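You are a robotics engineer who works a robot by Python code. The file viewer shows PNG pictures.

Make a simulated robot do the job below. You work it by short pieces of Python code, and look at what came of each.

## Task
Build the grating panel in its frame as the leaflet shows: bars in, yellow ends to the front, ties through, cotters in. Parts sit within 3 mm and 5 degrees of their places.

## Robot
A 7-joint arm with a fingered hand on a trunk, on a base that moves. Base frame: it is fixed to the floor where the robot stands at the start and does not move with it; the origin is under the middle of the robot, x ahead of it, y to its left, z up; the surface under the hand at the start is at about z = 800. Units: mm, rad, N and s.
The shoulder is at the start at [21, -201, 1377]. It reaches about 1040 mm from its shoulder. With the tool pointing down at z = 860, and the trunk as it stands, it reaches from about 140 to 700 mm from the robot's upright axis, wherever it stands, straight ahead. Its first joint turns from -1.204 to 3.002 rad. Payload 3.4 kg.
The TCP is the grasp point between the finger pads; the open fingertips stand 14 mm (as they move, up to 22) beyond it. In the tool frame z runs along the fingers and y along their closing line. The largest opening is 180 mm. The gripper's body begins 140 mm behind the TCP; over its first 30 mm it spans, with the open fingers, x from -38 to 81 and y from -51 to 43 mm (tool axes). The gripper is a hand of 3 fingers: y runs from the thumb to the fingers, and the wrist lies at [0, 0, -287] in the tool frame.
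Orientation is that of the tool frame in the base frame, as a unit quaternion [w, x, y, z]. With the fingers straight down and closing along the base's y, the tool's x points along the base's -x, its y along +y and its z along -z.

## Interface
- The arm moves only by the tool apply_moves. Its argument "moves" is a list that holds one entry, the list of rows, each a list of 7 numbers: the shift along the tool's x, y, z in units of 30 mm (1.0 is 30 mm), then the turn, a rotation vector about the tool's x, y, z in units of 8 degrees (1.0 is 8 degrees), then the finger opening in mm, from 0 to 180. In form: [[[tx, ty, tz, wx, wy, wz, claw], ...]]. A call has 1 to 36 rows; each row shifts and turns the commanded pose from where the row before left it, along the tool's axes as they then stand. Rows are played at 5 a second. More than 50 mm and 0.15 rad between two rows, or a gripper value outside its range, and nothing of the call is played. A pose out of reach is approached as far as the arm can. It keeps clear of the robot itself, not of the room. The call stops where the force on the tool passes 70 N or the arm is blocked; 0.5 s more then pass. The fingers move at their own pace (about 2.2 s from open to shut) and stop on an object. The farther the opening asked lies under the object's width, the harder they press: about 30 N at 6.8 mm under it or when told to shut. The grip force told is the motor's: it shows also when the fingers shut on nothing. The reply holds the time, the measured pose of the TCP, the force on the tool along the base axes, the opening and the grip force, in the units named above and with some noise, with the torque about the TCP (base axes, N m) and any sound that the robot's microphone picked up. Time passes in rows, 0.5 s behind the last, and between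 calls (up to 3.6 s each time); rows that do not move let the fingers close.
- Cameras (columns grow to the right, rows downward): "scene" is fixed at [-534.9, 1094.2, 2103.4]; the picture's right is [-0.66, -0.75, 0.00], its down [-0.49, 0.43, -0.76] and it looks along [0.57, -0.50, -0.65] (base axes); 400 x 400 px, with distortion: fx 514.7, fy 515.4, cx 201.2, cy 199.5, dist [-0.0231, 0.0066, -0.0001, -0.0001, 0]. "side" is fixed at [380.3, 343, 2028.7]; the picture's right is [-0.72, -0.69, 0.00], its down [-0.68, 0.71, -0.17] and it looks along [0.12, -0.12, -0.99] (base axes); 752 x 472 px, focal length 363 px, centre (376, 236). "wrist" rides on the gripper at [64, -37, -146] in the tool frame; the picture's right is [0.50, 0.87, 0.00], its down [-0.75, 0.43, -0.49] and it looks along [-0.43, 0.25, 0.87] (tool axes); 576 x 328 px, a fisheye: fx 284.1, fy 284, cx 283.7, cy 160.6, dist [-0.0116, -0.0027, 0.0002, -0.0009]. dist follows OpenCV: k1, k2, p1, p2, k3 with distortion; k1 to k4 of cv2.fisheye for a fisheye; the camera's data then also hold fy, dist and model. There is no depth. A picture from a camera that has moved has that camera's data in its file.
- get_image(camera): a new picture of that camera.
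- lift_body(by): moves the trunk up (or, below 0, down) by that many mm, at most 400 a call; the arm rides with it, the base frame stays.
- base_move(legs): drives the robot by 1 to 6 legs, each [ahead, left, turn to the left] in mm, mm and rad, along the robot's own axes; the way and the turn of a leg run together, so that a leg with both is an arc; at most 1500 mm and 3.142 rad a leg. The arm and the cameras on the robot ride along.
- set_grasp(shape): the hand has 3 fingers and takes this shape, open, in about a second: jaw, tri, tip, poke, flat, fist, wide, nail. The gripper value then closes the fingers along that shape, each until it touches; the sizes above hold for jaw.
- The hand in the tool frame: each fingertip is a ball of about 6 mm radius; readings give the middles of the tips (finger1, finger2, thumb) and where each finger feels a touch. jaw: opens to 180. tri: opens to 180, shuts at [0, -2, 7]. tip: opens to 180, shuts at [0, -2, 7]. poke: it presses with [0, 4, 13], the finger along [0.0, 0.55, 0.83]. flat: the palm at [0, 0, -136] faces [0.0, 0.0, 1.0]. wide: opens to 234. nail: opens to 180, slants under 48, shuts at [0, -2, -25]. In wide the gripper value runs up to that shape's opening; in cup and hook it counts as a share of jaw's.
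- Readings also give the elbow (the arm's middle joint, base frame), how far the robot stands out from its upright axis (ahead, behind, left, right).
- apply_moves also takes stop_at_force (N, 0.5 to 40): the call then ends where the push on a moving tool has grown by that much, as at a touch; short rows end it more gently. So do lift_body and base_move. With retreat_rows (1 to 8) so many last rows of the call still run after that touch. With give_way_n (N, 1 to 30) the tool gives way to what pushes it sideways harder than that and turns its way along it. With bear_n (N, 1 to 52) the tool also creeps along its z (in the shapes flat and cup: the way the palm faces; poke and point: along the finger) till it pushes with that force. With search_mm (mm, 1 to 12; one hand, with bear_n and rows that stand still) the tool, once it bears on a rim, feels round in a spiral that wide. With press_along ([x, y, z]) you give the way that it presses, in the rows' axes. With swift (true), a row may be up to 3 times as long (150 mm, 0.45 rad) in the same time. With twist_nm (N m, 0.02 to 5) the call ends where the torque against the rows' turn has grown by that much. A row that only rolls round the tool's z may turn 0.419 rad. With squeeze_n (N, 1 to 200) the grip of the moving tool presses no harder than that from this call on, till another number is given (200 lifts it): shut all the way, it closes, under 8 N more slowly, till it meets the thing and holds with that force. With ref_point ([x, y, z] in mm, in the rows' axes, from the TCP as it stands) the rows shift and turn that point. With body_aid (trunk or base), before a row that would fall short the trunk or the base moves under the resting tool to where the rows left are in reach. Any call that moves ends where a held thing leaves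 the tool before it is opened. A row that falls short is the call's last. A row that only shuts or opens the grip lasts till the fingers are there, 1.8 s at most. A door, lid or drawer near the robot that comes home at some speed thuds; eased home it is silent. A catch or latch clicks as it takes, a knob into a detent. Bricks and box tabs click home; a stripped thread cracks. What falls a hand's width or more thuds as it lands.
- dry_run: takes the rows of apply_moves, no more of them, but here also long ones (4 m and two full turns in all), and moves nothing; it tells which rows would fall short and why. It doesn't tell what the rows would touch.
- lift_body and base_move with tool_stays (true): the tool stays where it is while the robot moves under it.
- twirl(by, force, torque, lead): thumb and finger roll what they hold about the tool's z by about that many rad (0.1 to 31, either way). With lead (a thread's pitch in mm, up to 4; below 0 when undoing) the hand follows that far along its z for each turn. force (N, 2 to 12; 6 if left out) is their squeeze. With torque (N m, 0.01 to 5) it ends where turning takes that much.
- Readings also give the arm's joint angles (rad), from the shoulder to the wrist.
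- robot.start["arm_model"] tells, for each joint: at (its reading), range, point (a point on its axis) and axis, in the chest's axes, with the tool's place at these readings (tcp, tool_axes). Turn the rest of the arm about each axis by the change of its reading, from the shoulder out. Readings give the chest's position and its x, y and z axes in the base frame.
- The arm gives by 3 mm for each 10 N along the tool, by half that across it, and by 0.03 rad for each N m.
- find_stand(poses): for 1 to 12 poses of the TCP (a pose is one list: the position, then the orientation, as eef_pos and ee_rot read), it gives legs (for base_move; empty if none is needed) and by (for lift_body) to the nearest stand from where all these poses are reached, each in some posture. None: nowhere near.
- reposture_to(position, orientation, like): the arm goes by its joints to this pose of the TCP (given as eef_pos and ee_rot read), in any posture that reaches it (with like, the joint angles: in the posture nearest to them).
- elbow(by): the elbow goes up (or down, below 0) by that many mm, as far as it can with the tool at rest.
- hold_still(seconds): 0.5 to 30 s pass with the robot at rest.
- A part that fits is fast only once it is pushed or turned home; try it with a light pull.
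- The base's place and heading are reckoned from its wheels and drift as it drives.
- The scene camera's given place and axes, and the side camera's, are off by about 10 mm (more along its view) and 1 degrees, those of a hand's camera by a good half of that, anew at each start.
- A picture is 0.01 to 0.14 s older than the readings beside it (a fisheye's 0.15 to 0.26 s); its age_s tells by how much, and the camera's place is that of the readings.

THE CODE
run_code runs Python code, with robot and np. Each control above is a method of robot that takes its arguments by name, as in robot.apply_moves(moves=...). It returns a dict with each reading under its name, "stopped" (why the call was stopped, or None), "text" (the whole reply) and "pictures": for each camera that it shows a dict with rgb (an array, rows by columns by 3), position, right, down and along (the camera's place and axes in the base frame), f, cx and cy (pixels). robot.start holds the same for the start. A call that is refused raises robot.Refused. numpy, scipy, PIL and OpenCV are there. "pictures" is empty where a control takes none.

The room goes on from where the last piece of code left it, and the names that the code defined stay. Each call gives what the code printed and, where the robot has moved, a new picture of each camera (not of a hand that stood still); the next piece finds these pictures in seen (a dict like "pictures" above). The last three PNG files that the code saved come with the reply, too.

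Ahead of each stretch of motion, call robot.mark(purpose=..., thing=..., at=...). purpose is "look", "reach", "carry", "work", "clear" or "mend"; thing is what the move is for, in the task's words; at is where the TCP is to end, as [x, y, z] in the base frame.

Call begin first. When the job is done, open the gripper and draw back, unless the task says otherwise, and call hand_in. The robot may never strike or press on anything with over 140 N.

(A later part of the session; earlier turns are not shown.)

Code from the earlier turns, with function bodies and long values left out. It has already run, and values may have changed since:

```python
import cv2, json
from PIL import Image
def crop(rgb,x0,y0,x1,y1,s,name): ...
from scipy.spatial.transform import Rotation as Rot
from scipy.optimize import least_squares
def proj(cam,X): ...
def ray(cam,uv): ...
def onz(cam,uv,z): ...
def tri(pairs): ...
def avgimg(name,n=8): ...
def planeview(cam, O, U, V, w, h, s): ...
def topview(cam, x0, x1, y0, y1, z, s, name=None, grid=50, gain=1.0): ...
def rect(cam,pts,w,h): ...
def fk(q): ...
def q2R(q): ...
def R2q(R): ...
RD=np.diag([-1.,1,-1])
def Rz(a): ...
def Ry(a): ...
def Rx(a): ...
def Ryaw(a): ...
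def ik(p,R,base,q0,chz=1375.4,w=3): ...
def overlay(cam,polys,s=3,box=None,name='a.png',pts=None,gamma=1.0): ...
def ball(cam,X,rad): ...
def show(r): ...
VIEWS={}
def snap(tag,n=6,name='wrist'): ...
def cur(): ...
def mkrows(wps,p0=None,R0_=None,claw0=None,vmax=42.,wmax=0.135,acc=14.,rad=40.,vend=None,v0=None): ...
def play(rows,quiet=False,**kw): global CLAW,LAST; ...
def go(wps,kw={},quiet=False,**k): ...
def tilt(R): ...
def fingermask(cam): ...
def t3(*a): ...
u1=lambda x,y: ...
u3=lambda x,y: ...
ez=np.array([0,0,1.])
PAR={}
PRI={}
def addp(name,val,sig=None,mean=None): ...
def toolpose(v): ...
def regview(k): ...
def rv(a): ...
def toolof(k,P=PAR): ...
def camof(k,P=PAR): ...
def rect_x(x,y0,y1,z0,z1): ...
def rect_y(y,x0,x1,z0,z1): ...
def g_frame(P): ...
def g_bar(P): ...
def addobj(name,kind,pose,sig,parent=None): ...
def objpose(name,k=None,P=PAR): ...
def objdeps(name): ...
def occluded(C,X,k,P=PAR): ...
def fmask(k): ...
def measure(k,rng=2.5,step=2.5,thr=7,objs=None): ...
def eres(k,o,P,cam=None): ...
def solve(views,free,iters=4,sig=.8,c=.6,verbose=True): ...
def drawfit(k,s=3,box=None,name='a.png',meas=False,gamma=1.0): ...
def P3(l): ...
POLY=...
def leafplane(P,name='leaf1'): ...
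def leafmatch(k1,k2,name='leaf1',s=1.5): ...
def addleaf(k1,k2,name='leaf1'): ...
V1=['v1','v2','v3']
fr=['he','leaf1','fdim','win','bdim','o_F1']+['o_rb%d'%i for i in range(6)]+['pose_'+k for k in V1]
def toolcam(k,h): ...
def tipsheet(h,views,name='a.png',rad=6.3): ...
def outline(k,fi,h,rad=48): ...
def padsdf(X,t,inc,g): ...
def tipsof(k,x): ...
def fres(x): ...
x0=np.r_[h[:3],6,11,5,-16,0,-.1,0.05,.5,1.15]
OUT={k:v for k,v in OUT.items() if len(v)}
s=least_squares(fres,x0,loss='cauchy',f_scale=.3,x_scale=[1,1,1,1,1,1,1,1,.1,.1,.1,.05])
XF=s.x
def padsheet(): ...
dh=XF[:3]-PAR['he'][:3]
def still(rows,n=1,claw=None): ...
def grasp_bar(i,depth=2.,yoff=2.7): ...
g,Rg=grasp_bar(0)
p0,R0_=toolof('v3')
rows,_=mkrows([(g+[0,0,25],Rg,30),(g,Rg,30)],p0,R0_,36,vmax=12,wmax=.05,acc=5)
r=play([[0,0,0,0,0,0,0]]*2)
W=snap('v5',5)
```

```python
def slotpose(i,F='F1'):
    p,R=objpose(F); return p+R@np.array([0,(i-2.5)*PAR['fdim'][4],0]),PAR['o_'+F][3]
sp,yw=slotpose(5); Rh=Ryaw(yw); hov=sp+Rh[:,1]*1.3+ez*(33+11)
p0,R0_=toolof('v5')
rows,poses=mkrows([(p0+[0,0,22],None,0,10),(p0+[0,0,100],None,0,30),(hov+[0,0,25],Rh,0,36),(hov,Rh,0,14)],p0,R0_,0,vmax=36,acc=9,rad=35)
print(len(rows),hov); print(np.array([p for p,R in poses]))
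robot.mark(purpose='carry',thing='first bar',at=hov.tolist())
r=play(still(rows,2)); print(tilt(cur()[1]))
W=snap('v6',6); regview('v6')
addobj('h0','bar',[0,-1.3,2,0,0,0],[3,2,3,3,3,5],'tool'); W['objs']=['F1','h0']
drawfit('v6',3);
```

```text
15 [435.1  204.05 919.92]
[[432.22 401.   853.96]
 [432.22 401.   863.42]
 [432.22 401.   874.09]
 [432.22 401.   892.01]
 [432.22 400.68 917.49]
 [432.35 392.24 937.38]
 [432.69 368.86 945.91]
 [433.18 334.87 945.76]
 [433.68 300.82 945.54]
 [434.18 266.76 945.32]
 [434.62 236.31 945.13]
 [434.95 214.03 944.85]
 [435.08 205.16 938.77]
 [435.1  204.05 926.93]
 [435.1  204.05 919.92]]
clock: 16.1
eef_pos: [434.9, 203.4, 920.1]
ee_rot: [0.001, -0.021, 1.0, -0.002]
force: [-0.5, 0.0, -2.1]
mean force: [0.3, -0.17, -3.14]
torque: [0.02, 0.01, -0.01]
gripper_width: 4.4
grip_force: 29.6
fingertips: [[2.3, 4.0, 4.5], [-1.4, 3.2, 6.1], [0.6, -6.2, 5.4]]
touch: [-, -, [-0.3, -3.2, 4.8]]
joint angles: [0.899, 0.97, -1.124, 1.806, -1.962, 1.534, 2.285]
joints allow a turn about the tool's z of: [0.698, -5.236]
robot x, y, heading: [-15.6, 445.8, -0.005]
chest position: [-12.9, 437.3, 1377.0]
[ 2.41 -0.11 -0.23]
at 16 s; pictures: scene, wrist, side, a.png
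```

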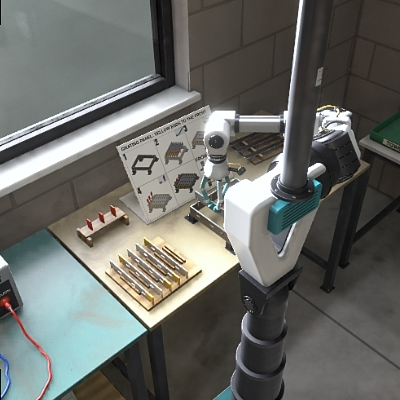

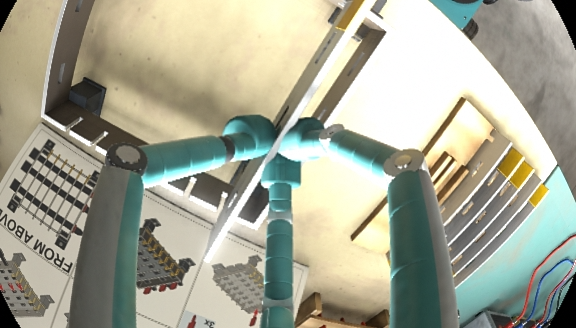

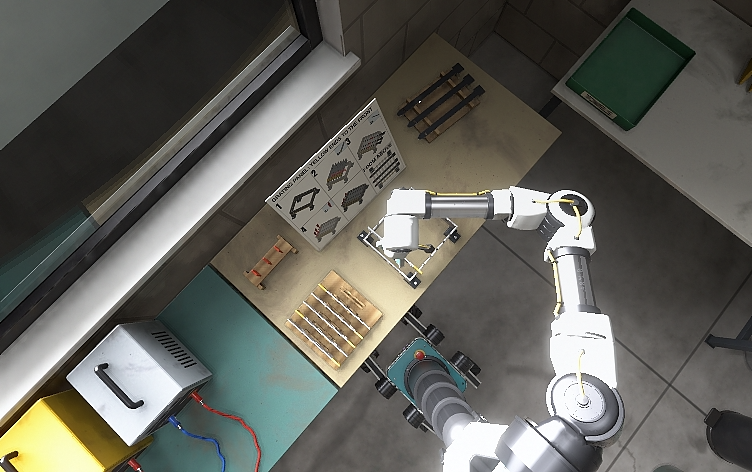

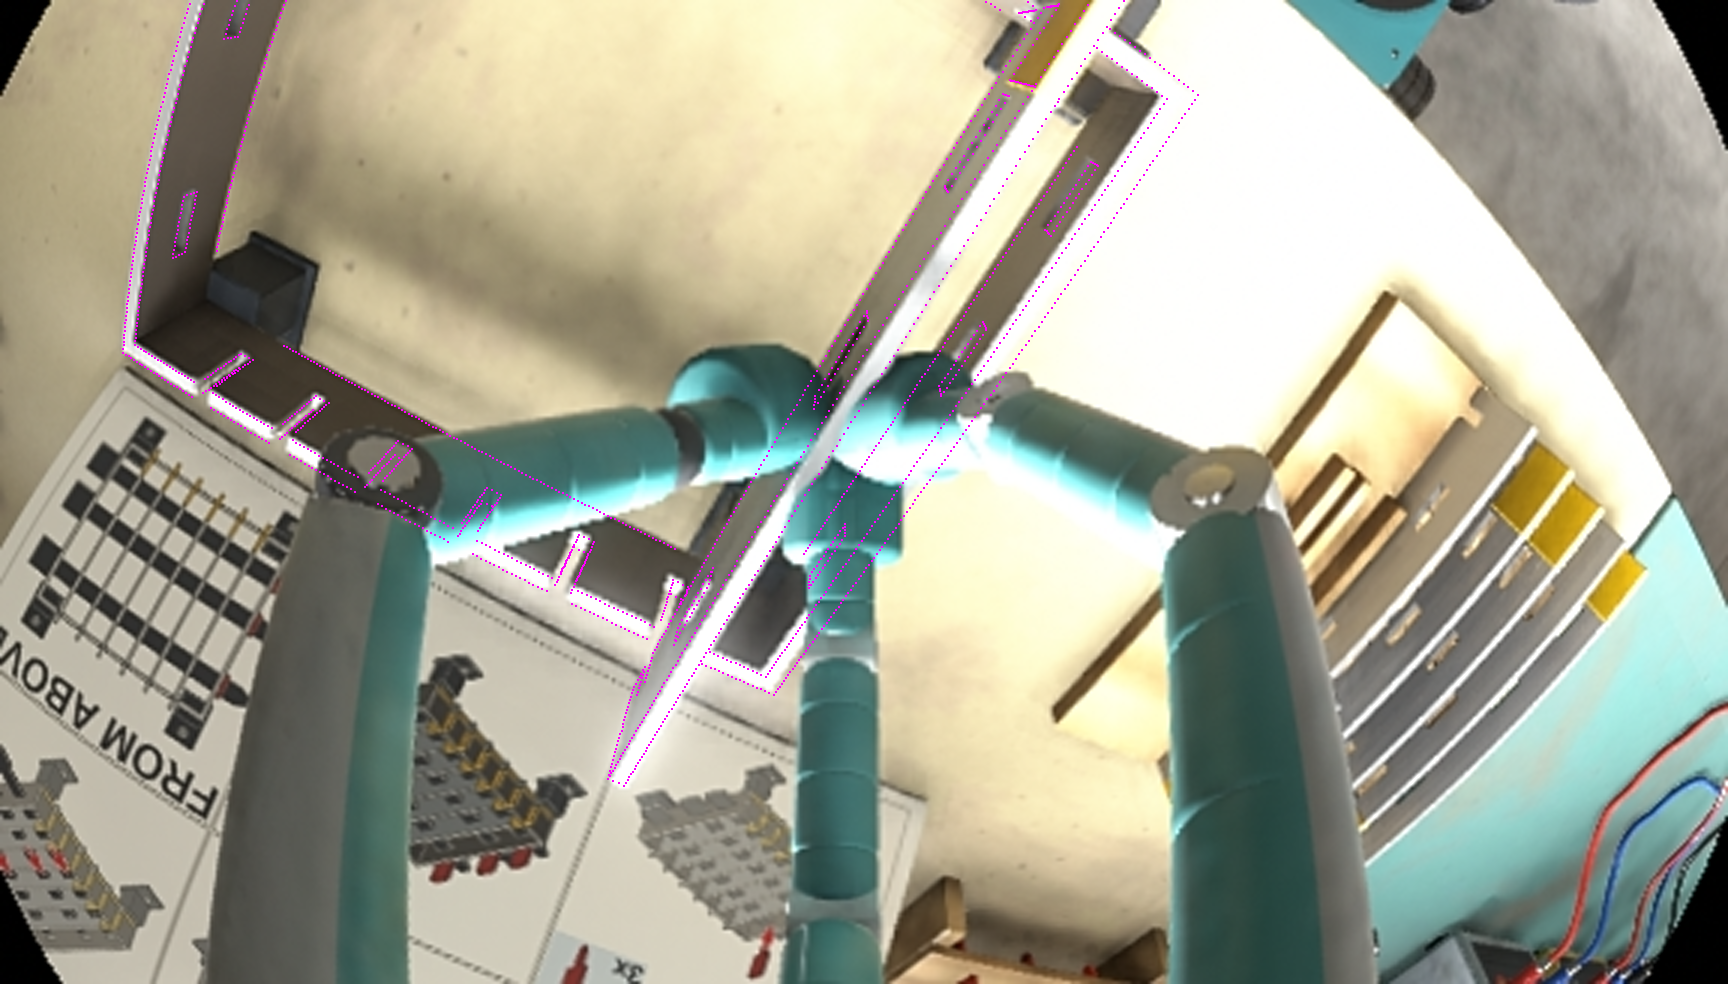

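```python
POLY[0]=[P3([(205,984),(235,720),(315,490),(335,440),(385,425),(440,437),(670,405),(675,365),(770,342),(820,375),(830,410),(795,465),(700,485),(435,560),(412,750),(415,984)]),
 P3([(1165,984),(1165,540),(985,440),(950,475),(870,485),(830,455),(870,385),(930,348),(975,378),(1025,370),(1180,455),(1260,450),(1290,540),(1345,730),(1385,984)]),
 P3([(785,984),(802,660),(783,540),(800,485),(830,460),(903,485),(903,560),(878,660),(882,984)])]
POLY[30]=[[[130+x/5,y/5] for x,y in l] for l in([(-130,760),(0,680),(345,600),(380,530),(530,505),(600,565),(618,660),(380,750),(-30,900),(-30,1640),(-350,1640),(-340,1000),(-250,720)],[(1400,1640),(1420,890),(1120,715),(930,715),(835,650),(870,520),(1030,490),(1100,540),(1200,540),(1480,695),(1600,690),(1630,820),(1720,1400),(1720,1640)],[(665,1640),(672,1060),(636,1030),(640,880),(730,825),(828,890),(830,1040),(795,1200),(797,1640)])]
VIEWS['v4']['polys']=POLY[30]; VIEWS['v5']['polys']=POLY[0]; VIEWS['v6']['polys']=POLY[0]
VIEWS['v5']['objs']=['F1']+['rb%d'%i for i in range(1,6)]
VIEWS['v6']['objs']=['F1','h0']+['rb%d'%i for i in range(1,6)]
V1=['v1','v2','v3','v4','v5','v6']
def basefree(): return ['he','leaf1','fdim','win','bdim','o_F1']+['o_rb%d'%i for i in range(6)]+['pose_'+k for k in V1]
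for rng in(2.5,1.5):
    for k in('v4','v5','v6'): measure(k,rng)
    if rng==1.5: addleaf('v1','v6')
    solve(V1,basefree()+['o_h0'],iters=3,verbose=False)
def inhand(obj,k):
    p,R=objpose(obj,k); tp,tR=toolof(k); tR=tR@RD; return np.r_[tR.T@(p-tp),Rot.from_matrix(tR.T@R).as_euler('ZYX',degrees=True)]
ih=inhand('rb0','v5'); print('at grip',ih); print('free',PAR['o_h0'])
PRI['o_h0']=(np.r_[ih[0],-1.3,ih[2]-.2,0,ih[4],0],np.array([1,2,.4,3,2,5]))
for rng in(1.5,):
    measure('v6',rng); solve(V1,basefree()+['o_h0'],iters=3,verbose=['he','o_F','o_h','fdim','bdim','pose_v6'])
def barerr(h,k,slot,F='F1'):
    p,R=objpose(h,k); fp,fR=objpose(F); nx=PAR['bdim'][3]; H=PAR['bdim'][2]
    if (fR.T@R)[0,0]<0: print('WRONG WAY')
    out=[]
    for s in(-1,1):
        a=fR.T@(p+R@np.array([s*nx,0,-H])-fp); b=fR.T@(p+R@np.array([s*nx,0,0])-fp)
        tgt=np.array([s*nx,(slot-2.5)*PAR['fdim'][4],0]); print('front' if s<0 else 'back ','bottom',a-tgt,'top',b-tgt)
barerr('h0','v6',5)
drawfit('v6',9,(180,130,310,275),'a.png',meas=True);drawfit('v6',9,(270,0,410,130),'b.png',meas=True);
```

```text
v1 v6 60 0.39312334087645034
at grip [-0.15 -2.2   1.65 -0.06 -0.3   0.43]
free [ 0.15 -1.14  2.92  0.17  0.47 -1.52]
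n 4617 median|r| 0.15
  he [1.8  5.6  8.05 0.15 0.05 0.11] +- [0.81 0.89 1.12 0.09 0.09 0.14]
  fdim [197.24 234.21   5.35  39.57  31.96   5.09  23.92] +- [0.39 0.43 0.07 0.14 0.09 0.27 0.35]
  bdim [214.98   4.38  35.65  95.52   6.    11.53  32.59  22.84  17.77] +- [0.55 0.05 0.28 0.27 0.22 2.   0.14 0.2  0.13]
  o_F1 [437.88 122.16 873.99   2.02  -0.04  -0.13] +- [0.94 1.01 1.18 0.13 0.08 0.08]
  pose_v6 [-0.26  0.95  0.05 -0.07 -0.19  0.  ] +- [0.32 0.29 0.28 0.06 0.07 0.05]
  o_h0 [-0.09 -0.85  1.5   0.13  0.08 -1.55] +- [0.79 0.95 0.39 0.19 0.72 0.27]
front bottom [-0.19 -0.41 11.91] top [-0.3   0.66 47.55]
back  bottom [-0.2   1.22 12.42] top [-0.3   2.29 48.06]
at 16 s; pictures: a.png, b.png
```

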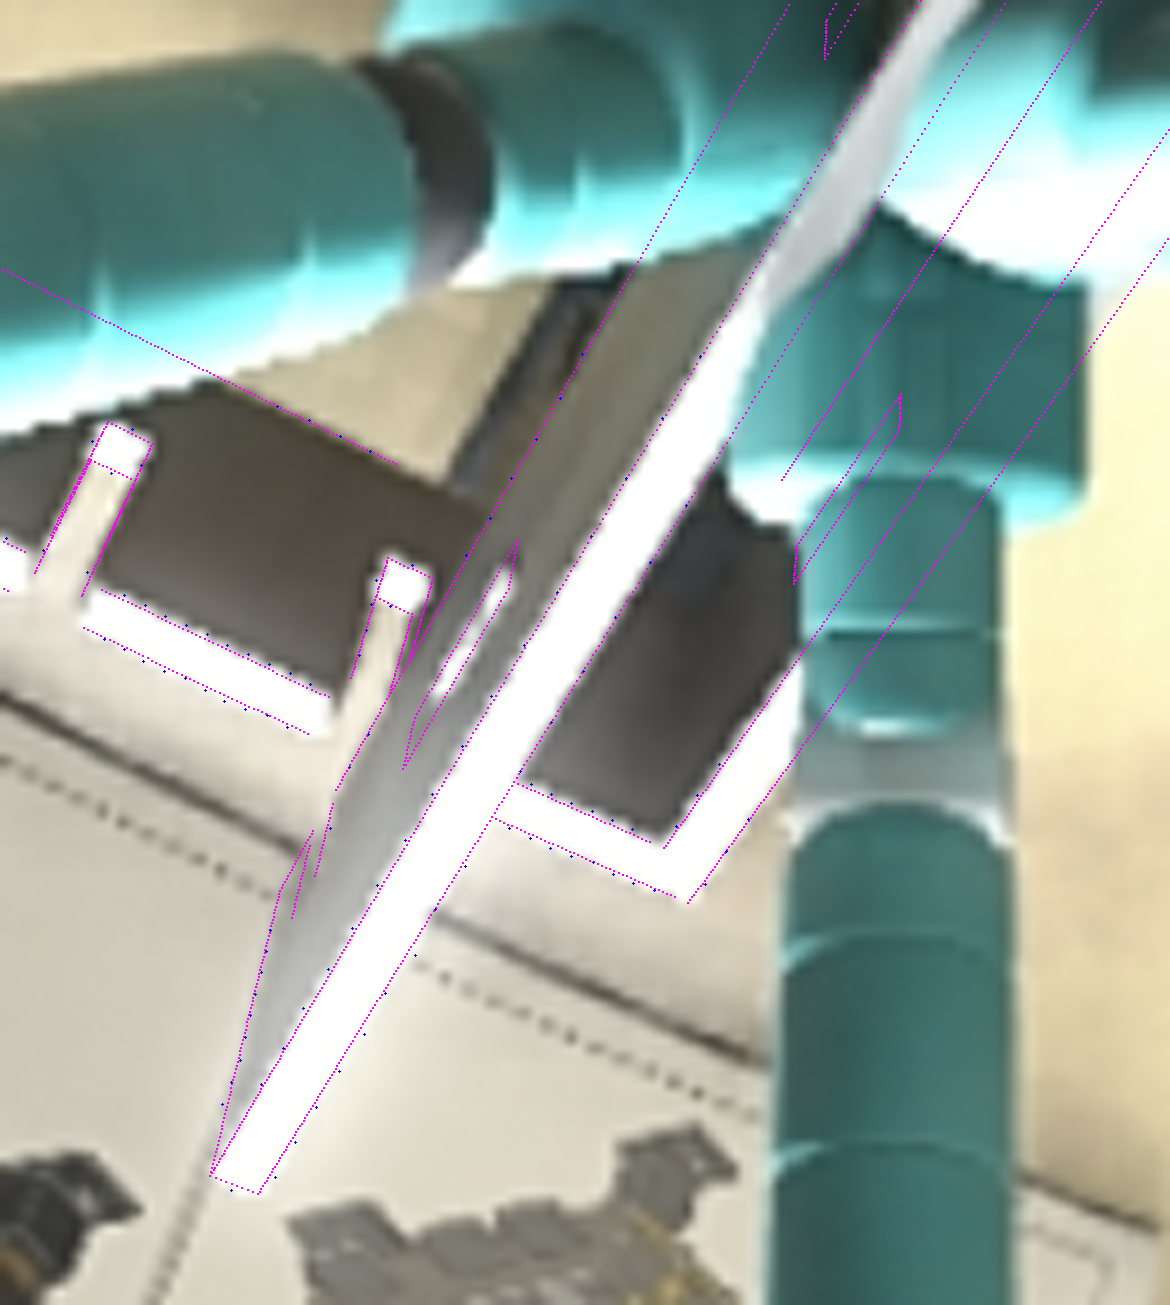

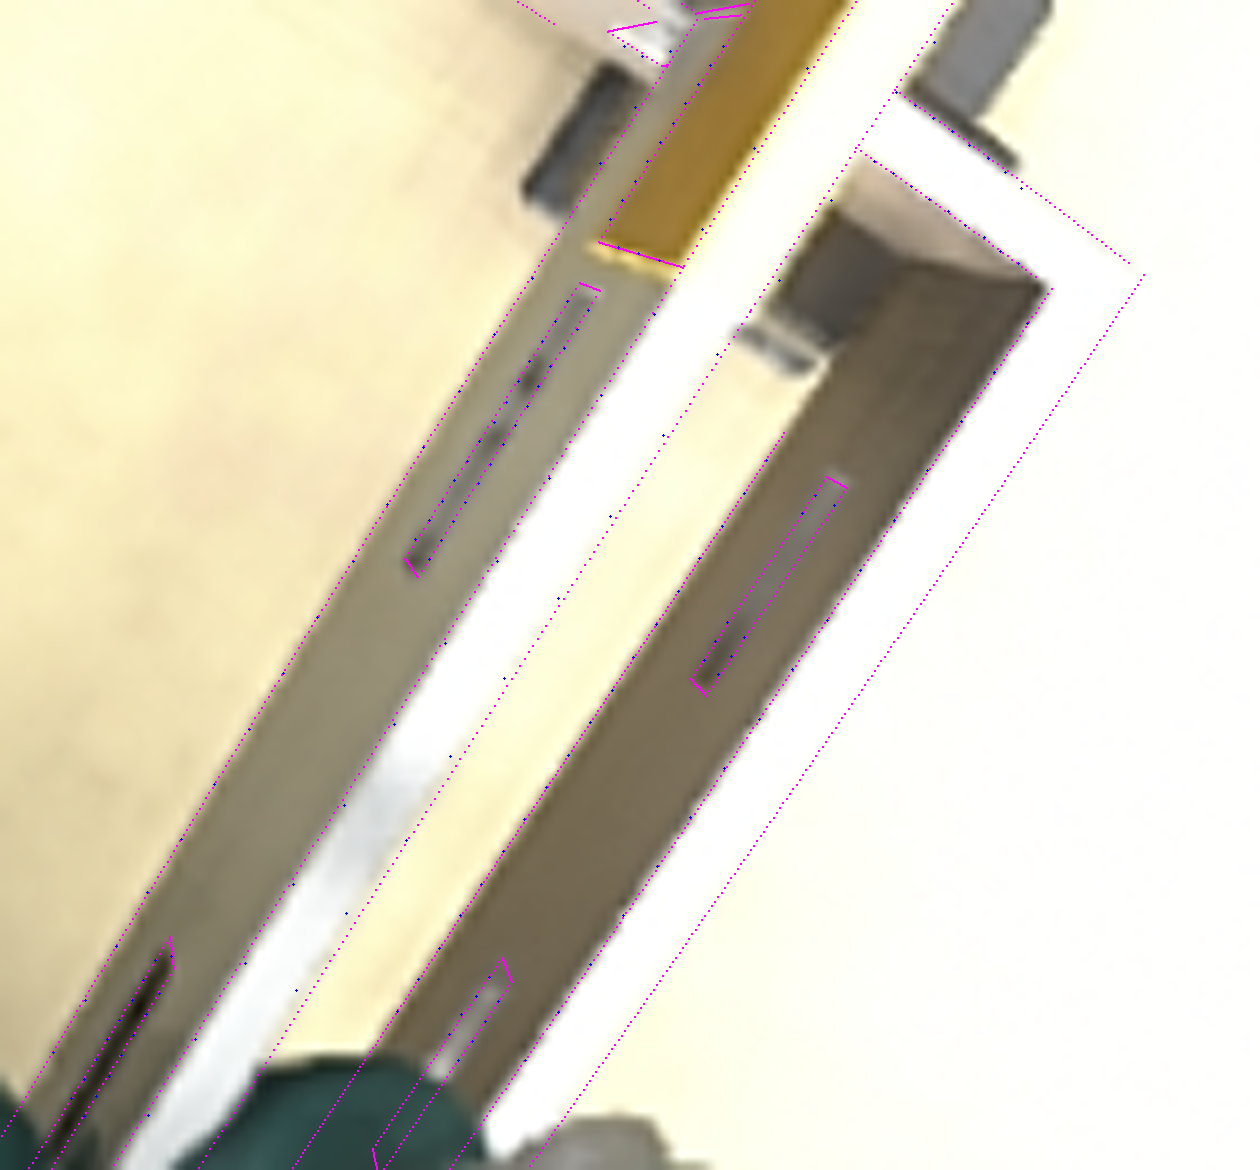

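```python
def toolfor(obj,k,p_des,R_des):
    p,R=objpose(obj,k); tp,tR=toolof(k); D=R_des@R.T
    return p_des+D@(tp-p),D@tR
def barplan(h,k,slot,F='F1',over=2.0):
    sp,yw=slotpose(slot,F); Rd=Rz(yw); tp,tR=toolof(k); ztop=objpose(h,k)[0][2]-sp[2]
    a,Ra=toolfor(h,k,sp+ez*min(ztop-5,39),Rd); b,_=toolfor(h,k,sp-ez*over,Rd)
    return mkrows([(a,Ra,0),(b,Ra,0)],tp,tR,0,vmax=4.6,wmax=.02,acc=2.5,rad=3,vend=2)+(b,)
rows,poses,b=barplan('h0','v6',5); print(len(rows),b,tilt(poses[-1][1]))
robot.mark(purpose='carry',thing='first bar',at=b.tolist())
r=play(still(rows,1),stop_at_force=6); print(r['stopped'],tilt(cur()[1]))
W=snap('v7',6); regview('v7'); W['polys']=POLY[0]
addobj('s5','bar',[0,2.5*PAR['fdim'][4],0,0,0,0],[3,3,10,2,5,5],'F1'); W['objs']=['F1','s5']+['rb%d'%i for i in range(1,6)]
drawfit('v7',3);
```

```text
12 [435.13 202.9  870.34] [ 1.88 -0.07  1.55]
clock: 18.9
eef_pos: [435.4, 201.8, 882.3]
ee_rot: [-0.001, -0.016, 1.0, 0.012]
force: [-0.5, 0.5, -2.7]
torque: [0.03, -0.02, -0.01]
gripper_width: 4.3
grip_force: 29.9
fingertips: [[2.3, 4.0, 4.5], [-1.4, 3.2, 6.1], [0.6, -6.2, 5.4]]
touch: [-, -, [-0.7, -2.8, 5.7]]
joint angles: [0.838, 0.963, -1.129, 1.749, -1.977, 1.445, 2.25]
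joints allow a turn about the tool's z of: [1.222, -5.236]
robot x, y, heading: [-15.6, 445.8, -0.005]
chest position: [-13.0, 437.4, 1377.0]
stopped in row 11: the force on the tool changed by as much as was asked; the commanded pose now lies on the row's line, as far along as the tool got
stopped in row 11: the force on the tool changed by as much as was asked; the commanded pose now lies on the row's line, as far along as the tool got [1.83 0.09 1.38]
at 19 s; pictures: scene, wrist, side, a.png
```

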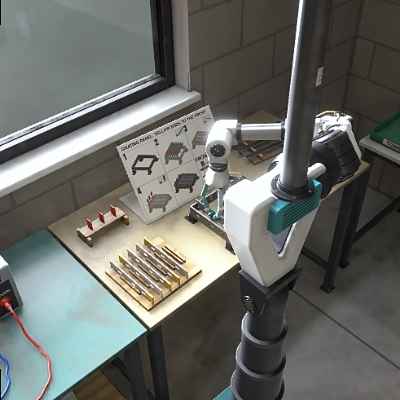

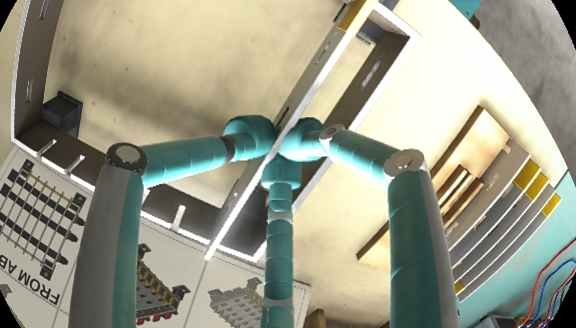

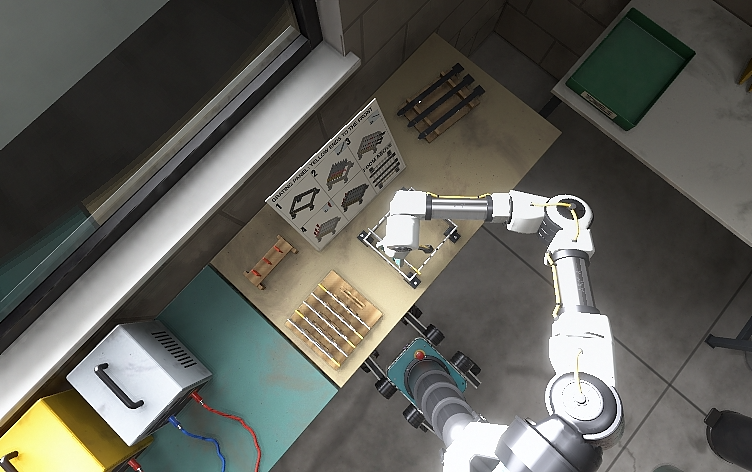

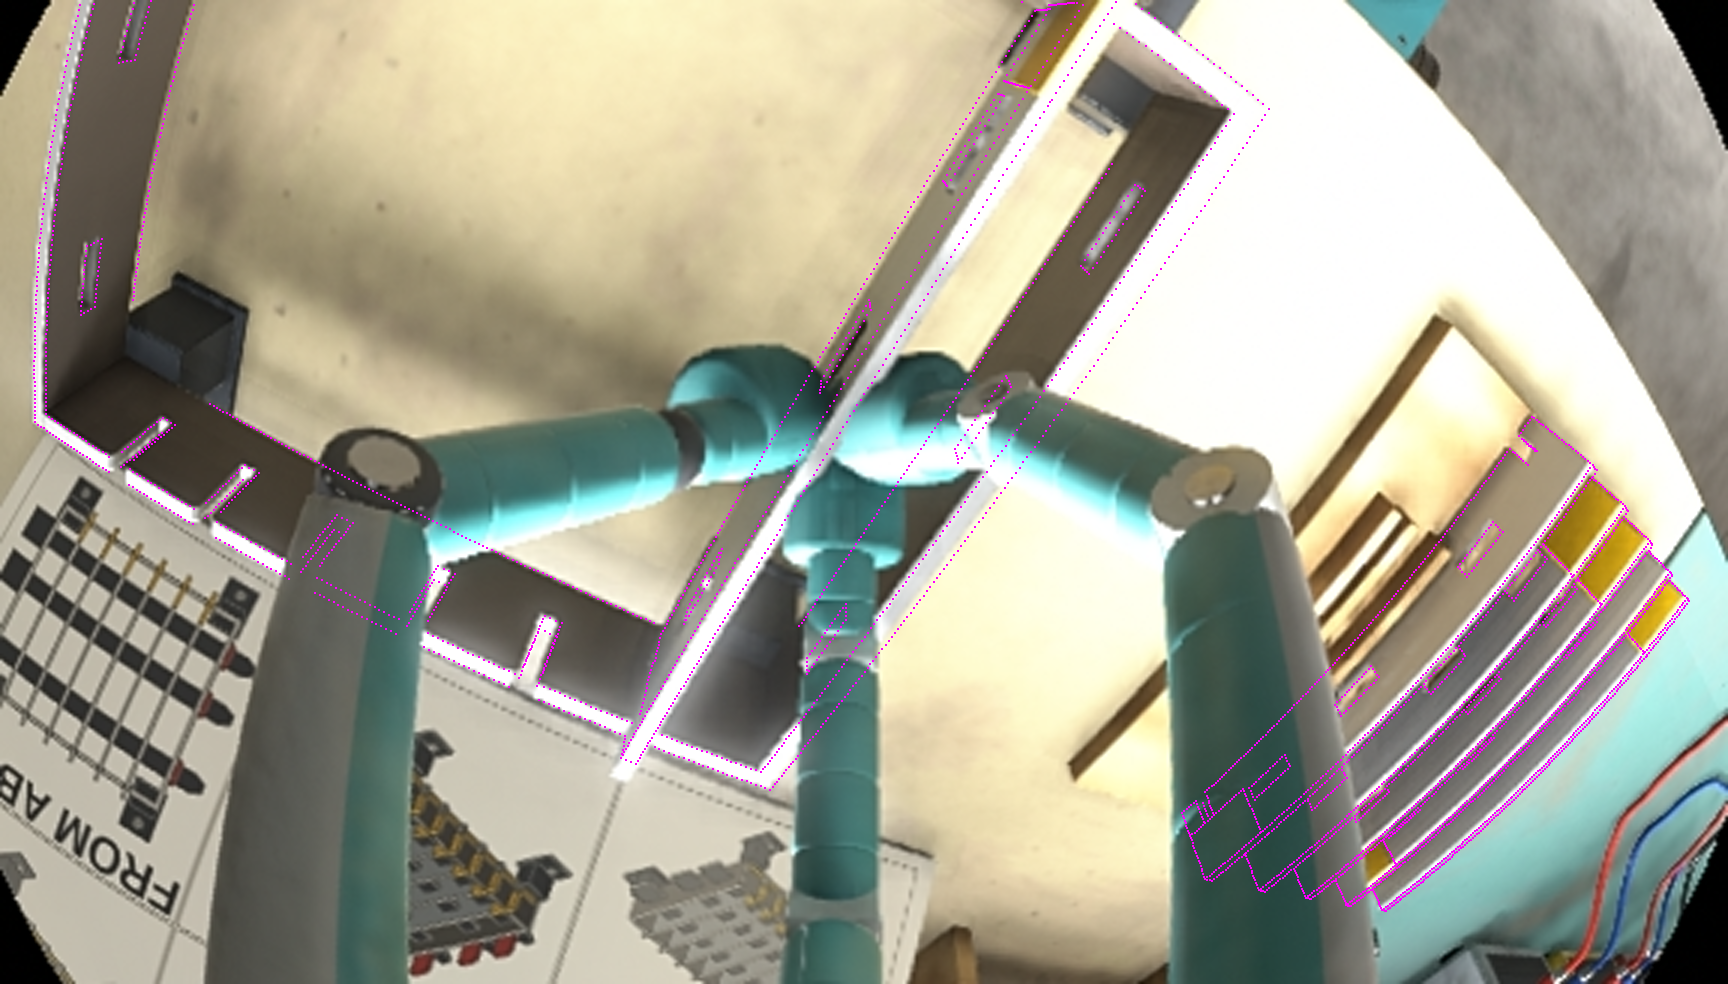

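```python
addobj('h0b','bar',PAR['o_h0'].copy(),[2,2,1.5,3,3,5],'tool'); VIEWS['v7']['objs']=['F1','h0b']+['rb%d'%i for i in range(1,6)]
V1.append('v7'); PRI['pose_v7'][1][:]=[1,1,1.5,.2,.2,.2]
for rng in(3,2,1.5):
    measure('v7',rng); solve(['v7'],['pose_v7','o_h0b'],iters=3,verbose=rng==1.5)
barerr('h0b','v7',5)
drawfit('v7',12,(180,170,290,275),'a.png',meas=True);drawfit('v7',12,(300,0,430,90),'b.png',meas=True);
crop(VIEWS['v7']['rgb'],180,170,290,275,12,'c.png')
```

```text
n 672 median|r| 0.165
  pose_v7 [0.22 0.51 0.36 0.28 0.1  0.04] +- [0.1  0.07 0.07 0.03 0.08 0.02]
  o_h0b [ 0.04 -0.7   1.52 -0.14  1.05 -1.97] +- [0.35 0.25 1.13 0.16 0.75 0.26]
front bottom [ -0.37  -0.07 -23.63] top [ 0.42  0.01 12.02]
back  bottom [ -0.42  -1.04 -27.85] top [ 0.37 -0.96  7.79]
at 19 s; pictures: a.png, b.png, c.png
```

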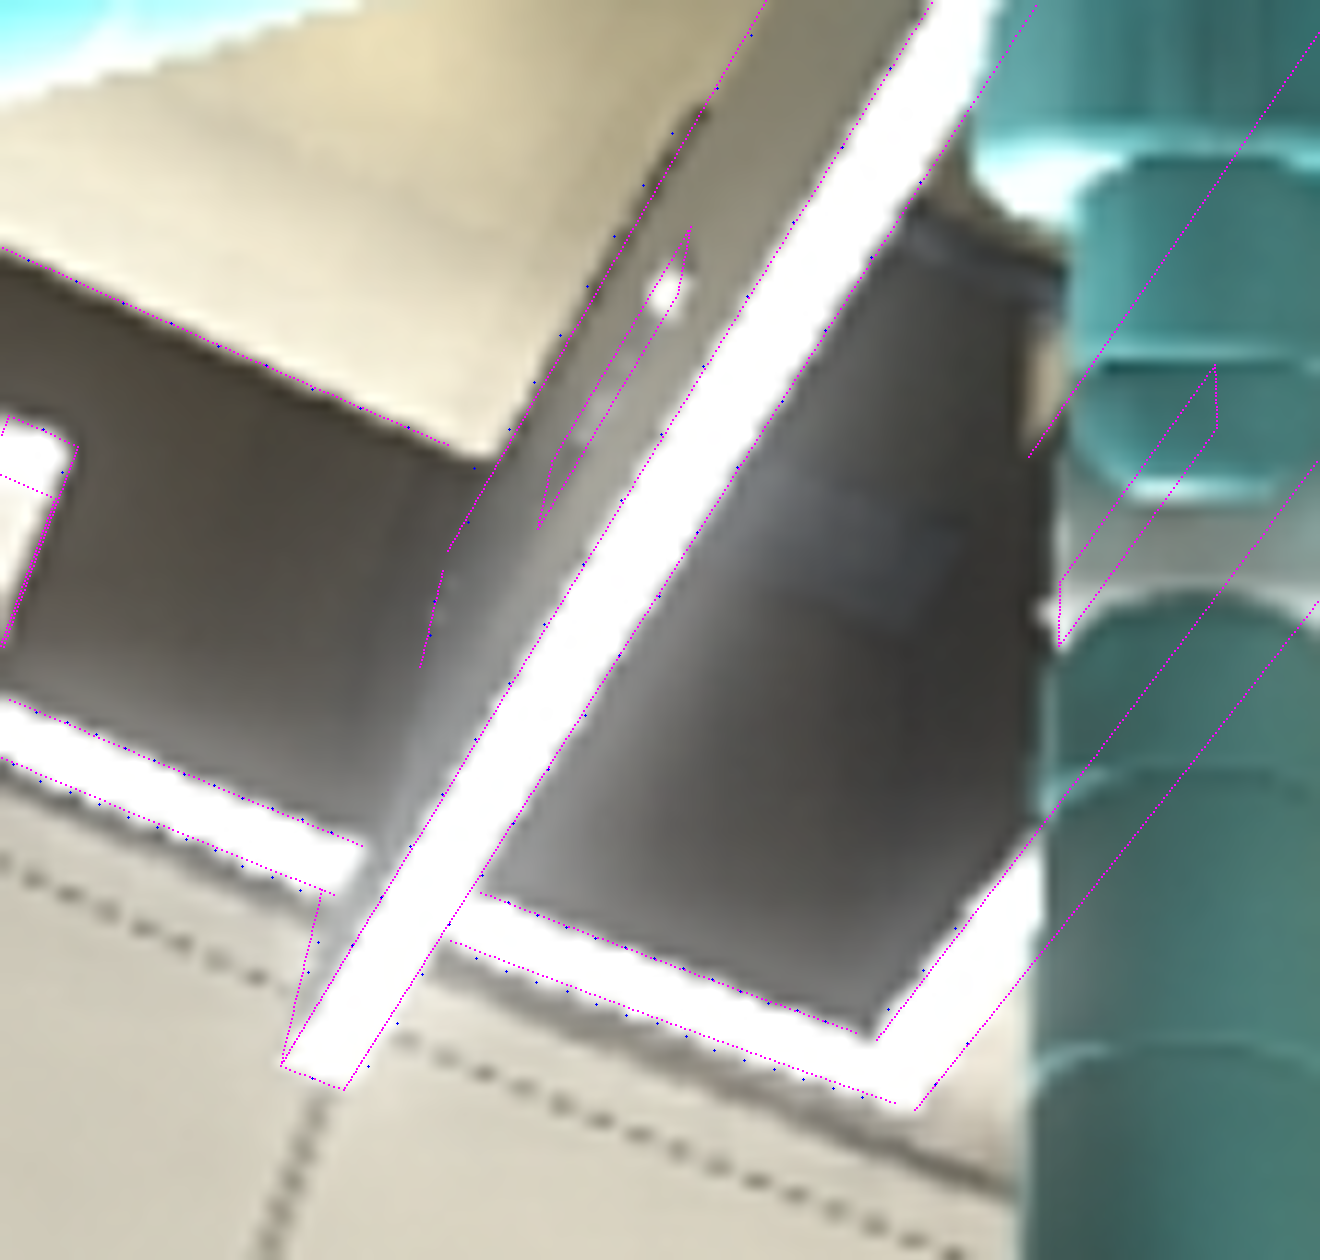

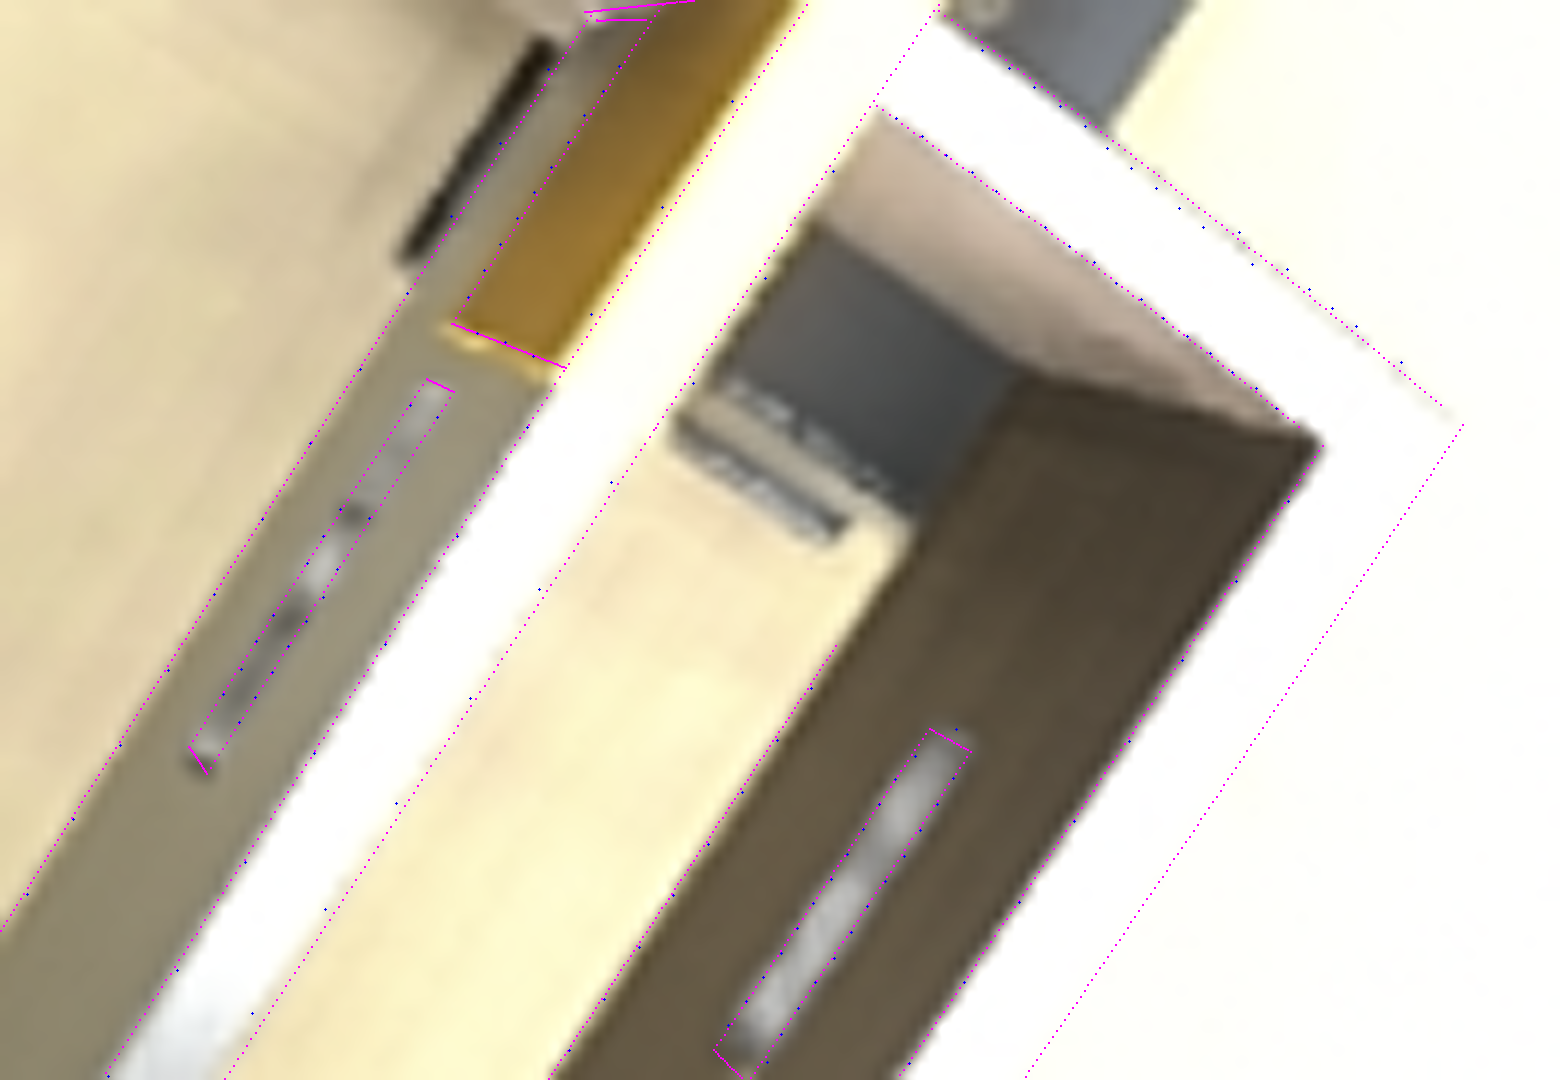

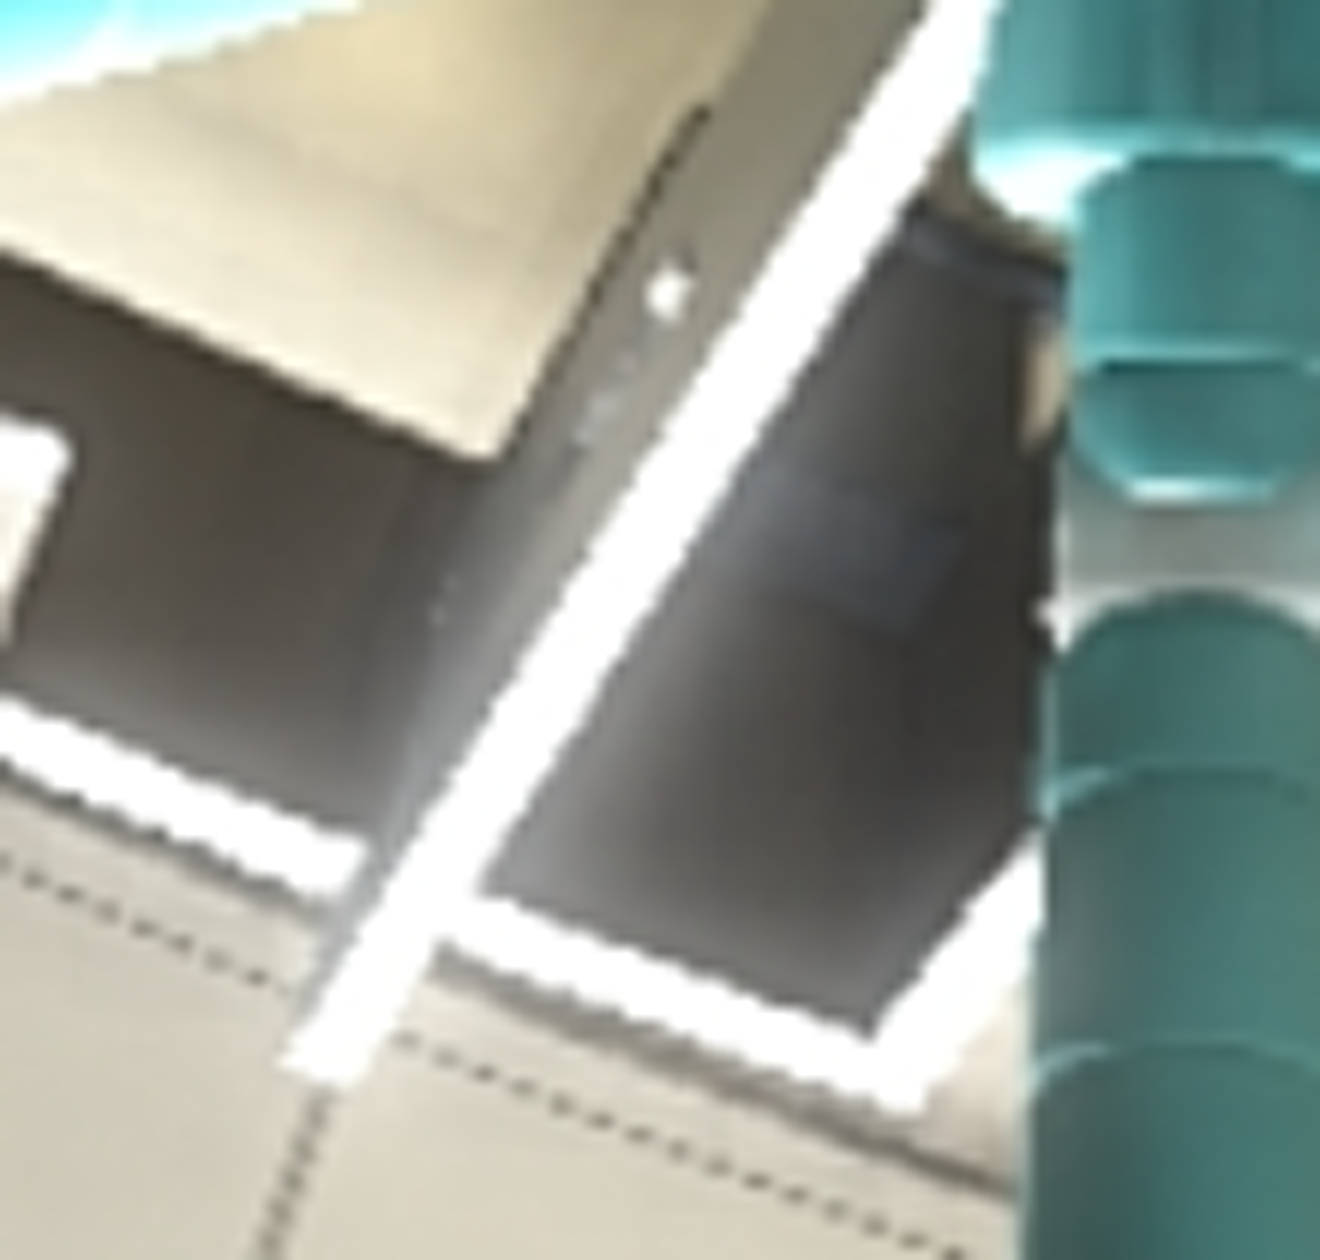

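```python
robot.mark(purpose='work',thing='first bar',at=[435.2,202.5,872.3])
r=play([[0,0,0,0,0,0,0]]*6,bear_n=10); print(r['stopped'],tilt(cur()[1]))
W=snap('v8',6); regview('v8'); W['polys']=POLY[0]; W['objs']=['F1','s5']+['rb%d'%i for i in range(1,6)]
drawfit('v8',3);
```

```text
clock: 20.2
eef_pos: [434.0, 204.2, 871.9]
ee_rot: [-0.001, -0.015, 1.0, 0.013]
force: [-4.2, -1.2, 8.5]
mean force: [-2.81, -0.52, 0.95]
torque: [-0.01, 0.03, 0.0]
gripper_width: 5.0
grip_force: 29.8
fingertips: [[2.3, 4.0, 4.5], [-1.0, 4.4, 6.2], [0.0, -6.2, 4.4]]
touch: [-, -, [0.5, -3.4, 6.2]]
joint angles: [0.826, 0.953, -1.134, 1.728, -1.99, 1.428, 2.243]
joints allow a turn about the tool's z of: [0.873, -5.236]
robot x, y, heading: [-15.6, 445.8, -0.005]
chest position: [-16.0, 437.5, 1377.1]
None [1.72 0.09 1.49]
at 20 s; pictures: scene, wrist, side, a.png
```

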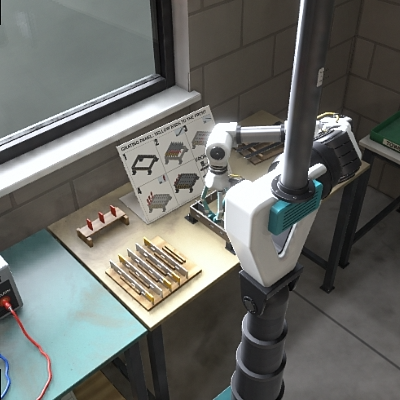

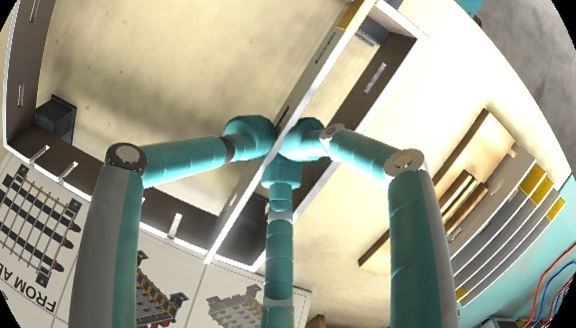

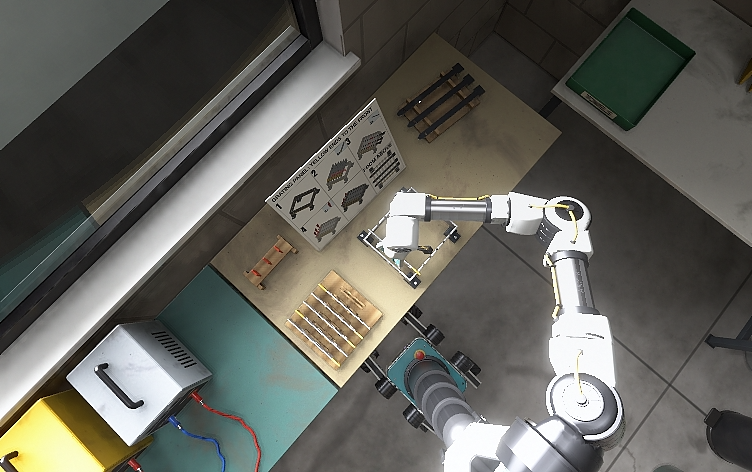

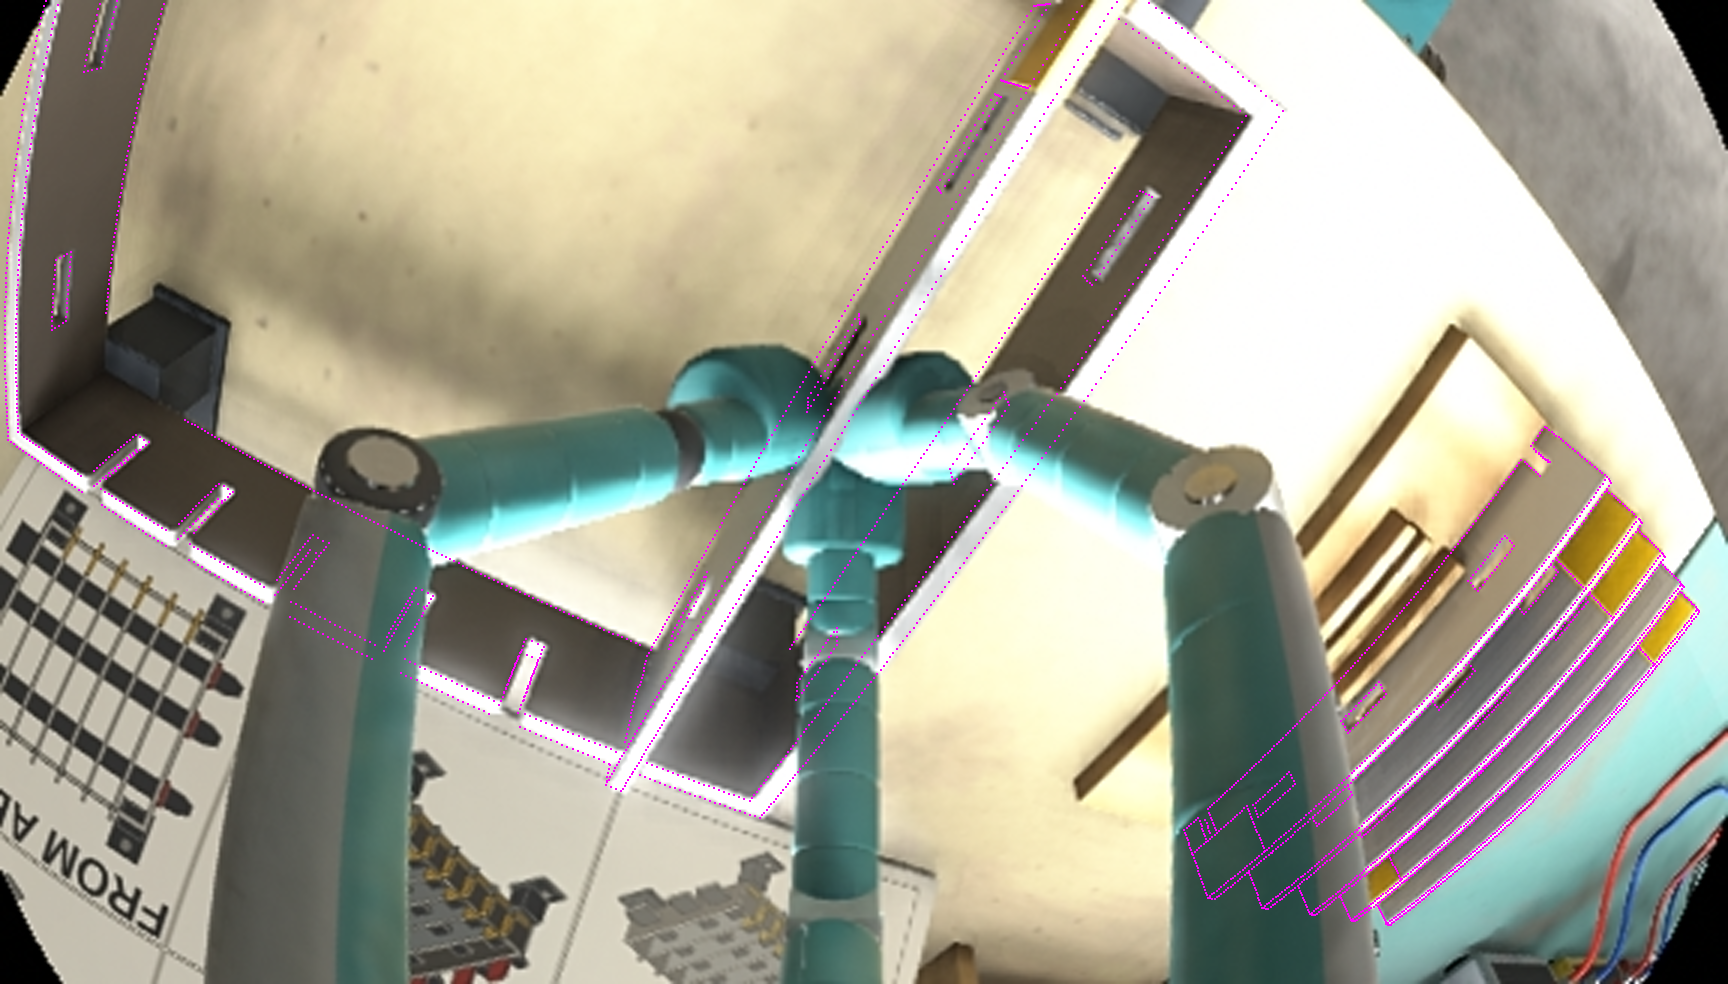

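```python
V1.append('v8'); PRI['pose_v8'][1][:]=[1.5,1.5,1.5,.3,.3,.3]
for rng in(3,2,1.5):
    measure('v8',rng); solve(['v8'],['pose_v8','o_s5'],iters=3,verbose=rng==1.5)
print(inhand('s5','v8'))
robot.mark(purpose='clear',thing='first bar',at=[434.5,203.5,872])
r=play([[0,0,-.08,0,0,0,56],[0,0,0,0,0,0,56],[0,0,0,0,0,0,56],[0,0,0,0,0,0,56]])
W=snap('v9',6); regview('v9'); W['objs']=['F1','s5']+['rb%d'%i for i in range(1,6)]
drawfit('v9',5,(130,0,480,300));
```

```text
n 667 median|r| 0.154
  pose_v8 [ 0.85 -1.28  0.37  0.16  0.17  0.05] +- [0.09 0.07 0.06 0.03 0.07 0.03]
  o_s5 [-0.28 79.75  0.78 -0.17 -0.38  0.02] +- [0.53 0.48 1.93 0.27 1.18 0.3 ]
[-0.42 -0.84  2.49  0.12 -0.66 -1.81]
clock: 21.6
eef_pos: [436.3, 204.0, 870.3]
ee_rot: [-0.001, -0.015, 1.0, 0.012]
force: [-1.3, 0.1, 0.3]
mean force: [-0.16, -0.01, 0.91]
torque: [0.01, 0.0, -0.04]
gripper_width: 55.7
grip_force: 0.1
fingertips: [[28.7, 16.6, 6.6], [-28.4, 17.7, 6.3], [-0.3, -34.5, 7.2]]
joint angles: [0.824, 0.951, -1.136, 1.726, -1.993, 1.426, 2.243]
joints allow a turn about the tool's z of: [0.873, -5.236]
robot x, y, heading: [-15.5, 445.8, -0.005]
chest position: [-13.9, 437.0, 1375.9]
at 22 s; pictures: scene, wrist, side, a.png
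```

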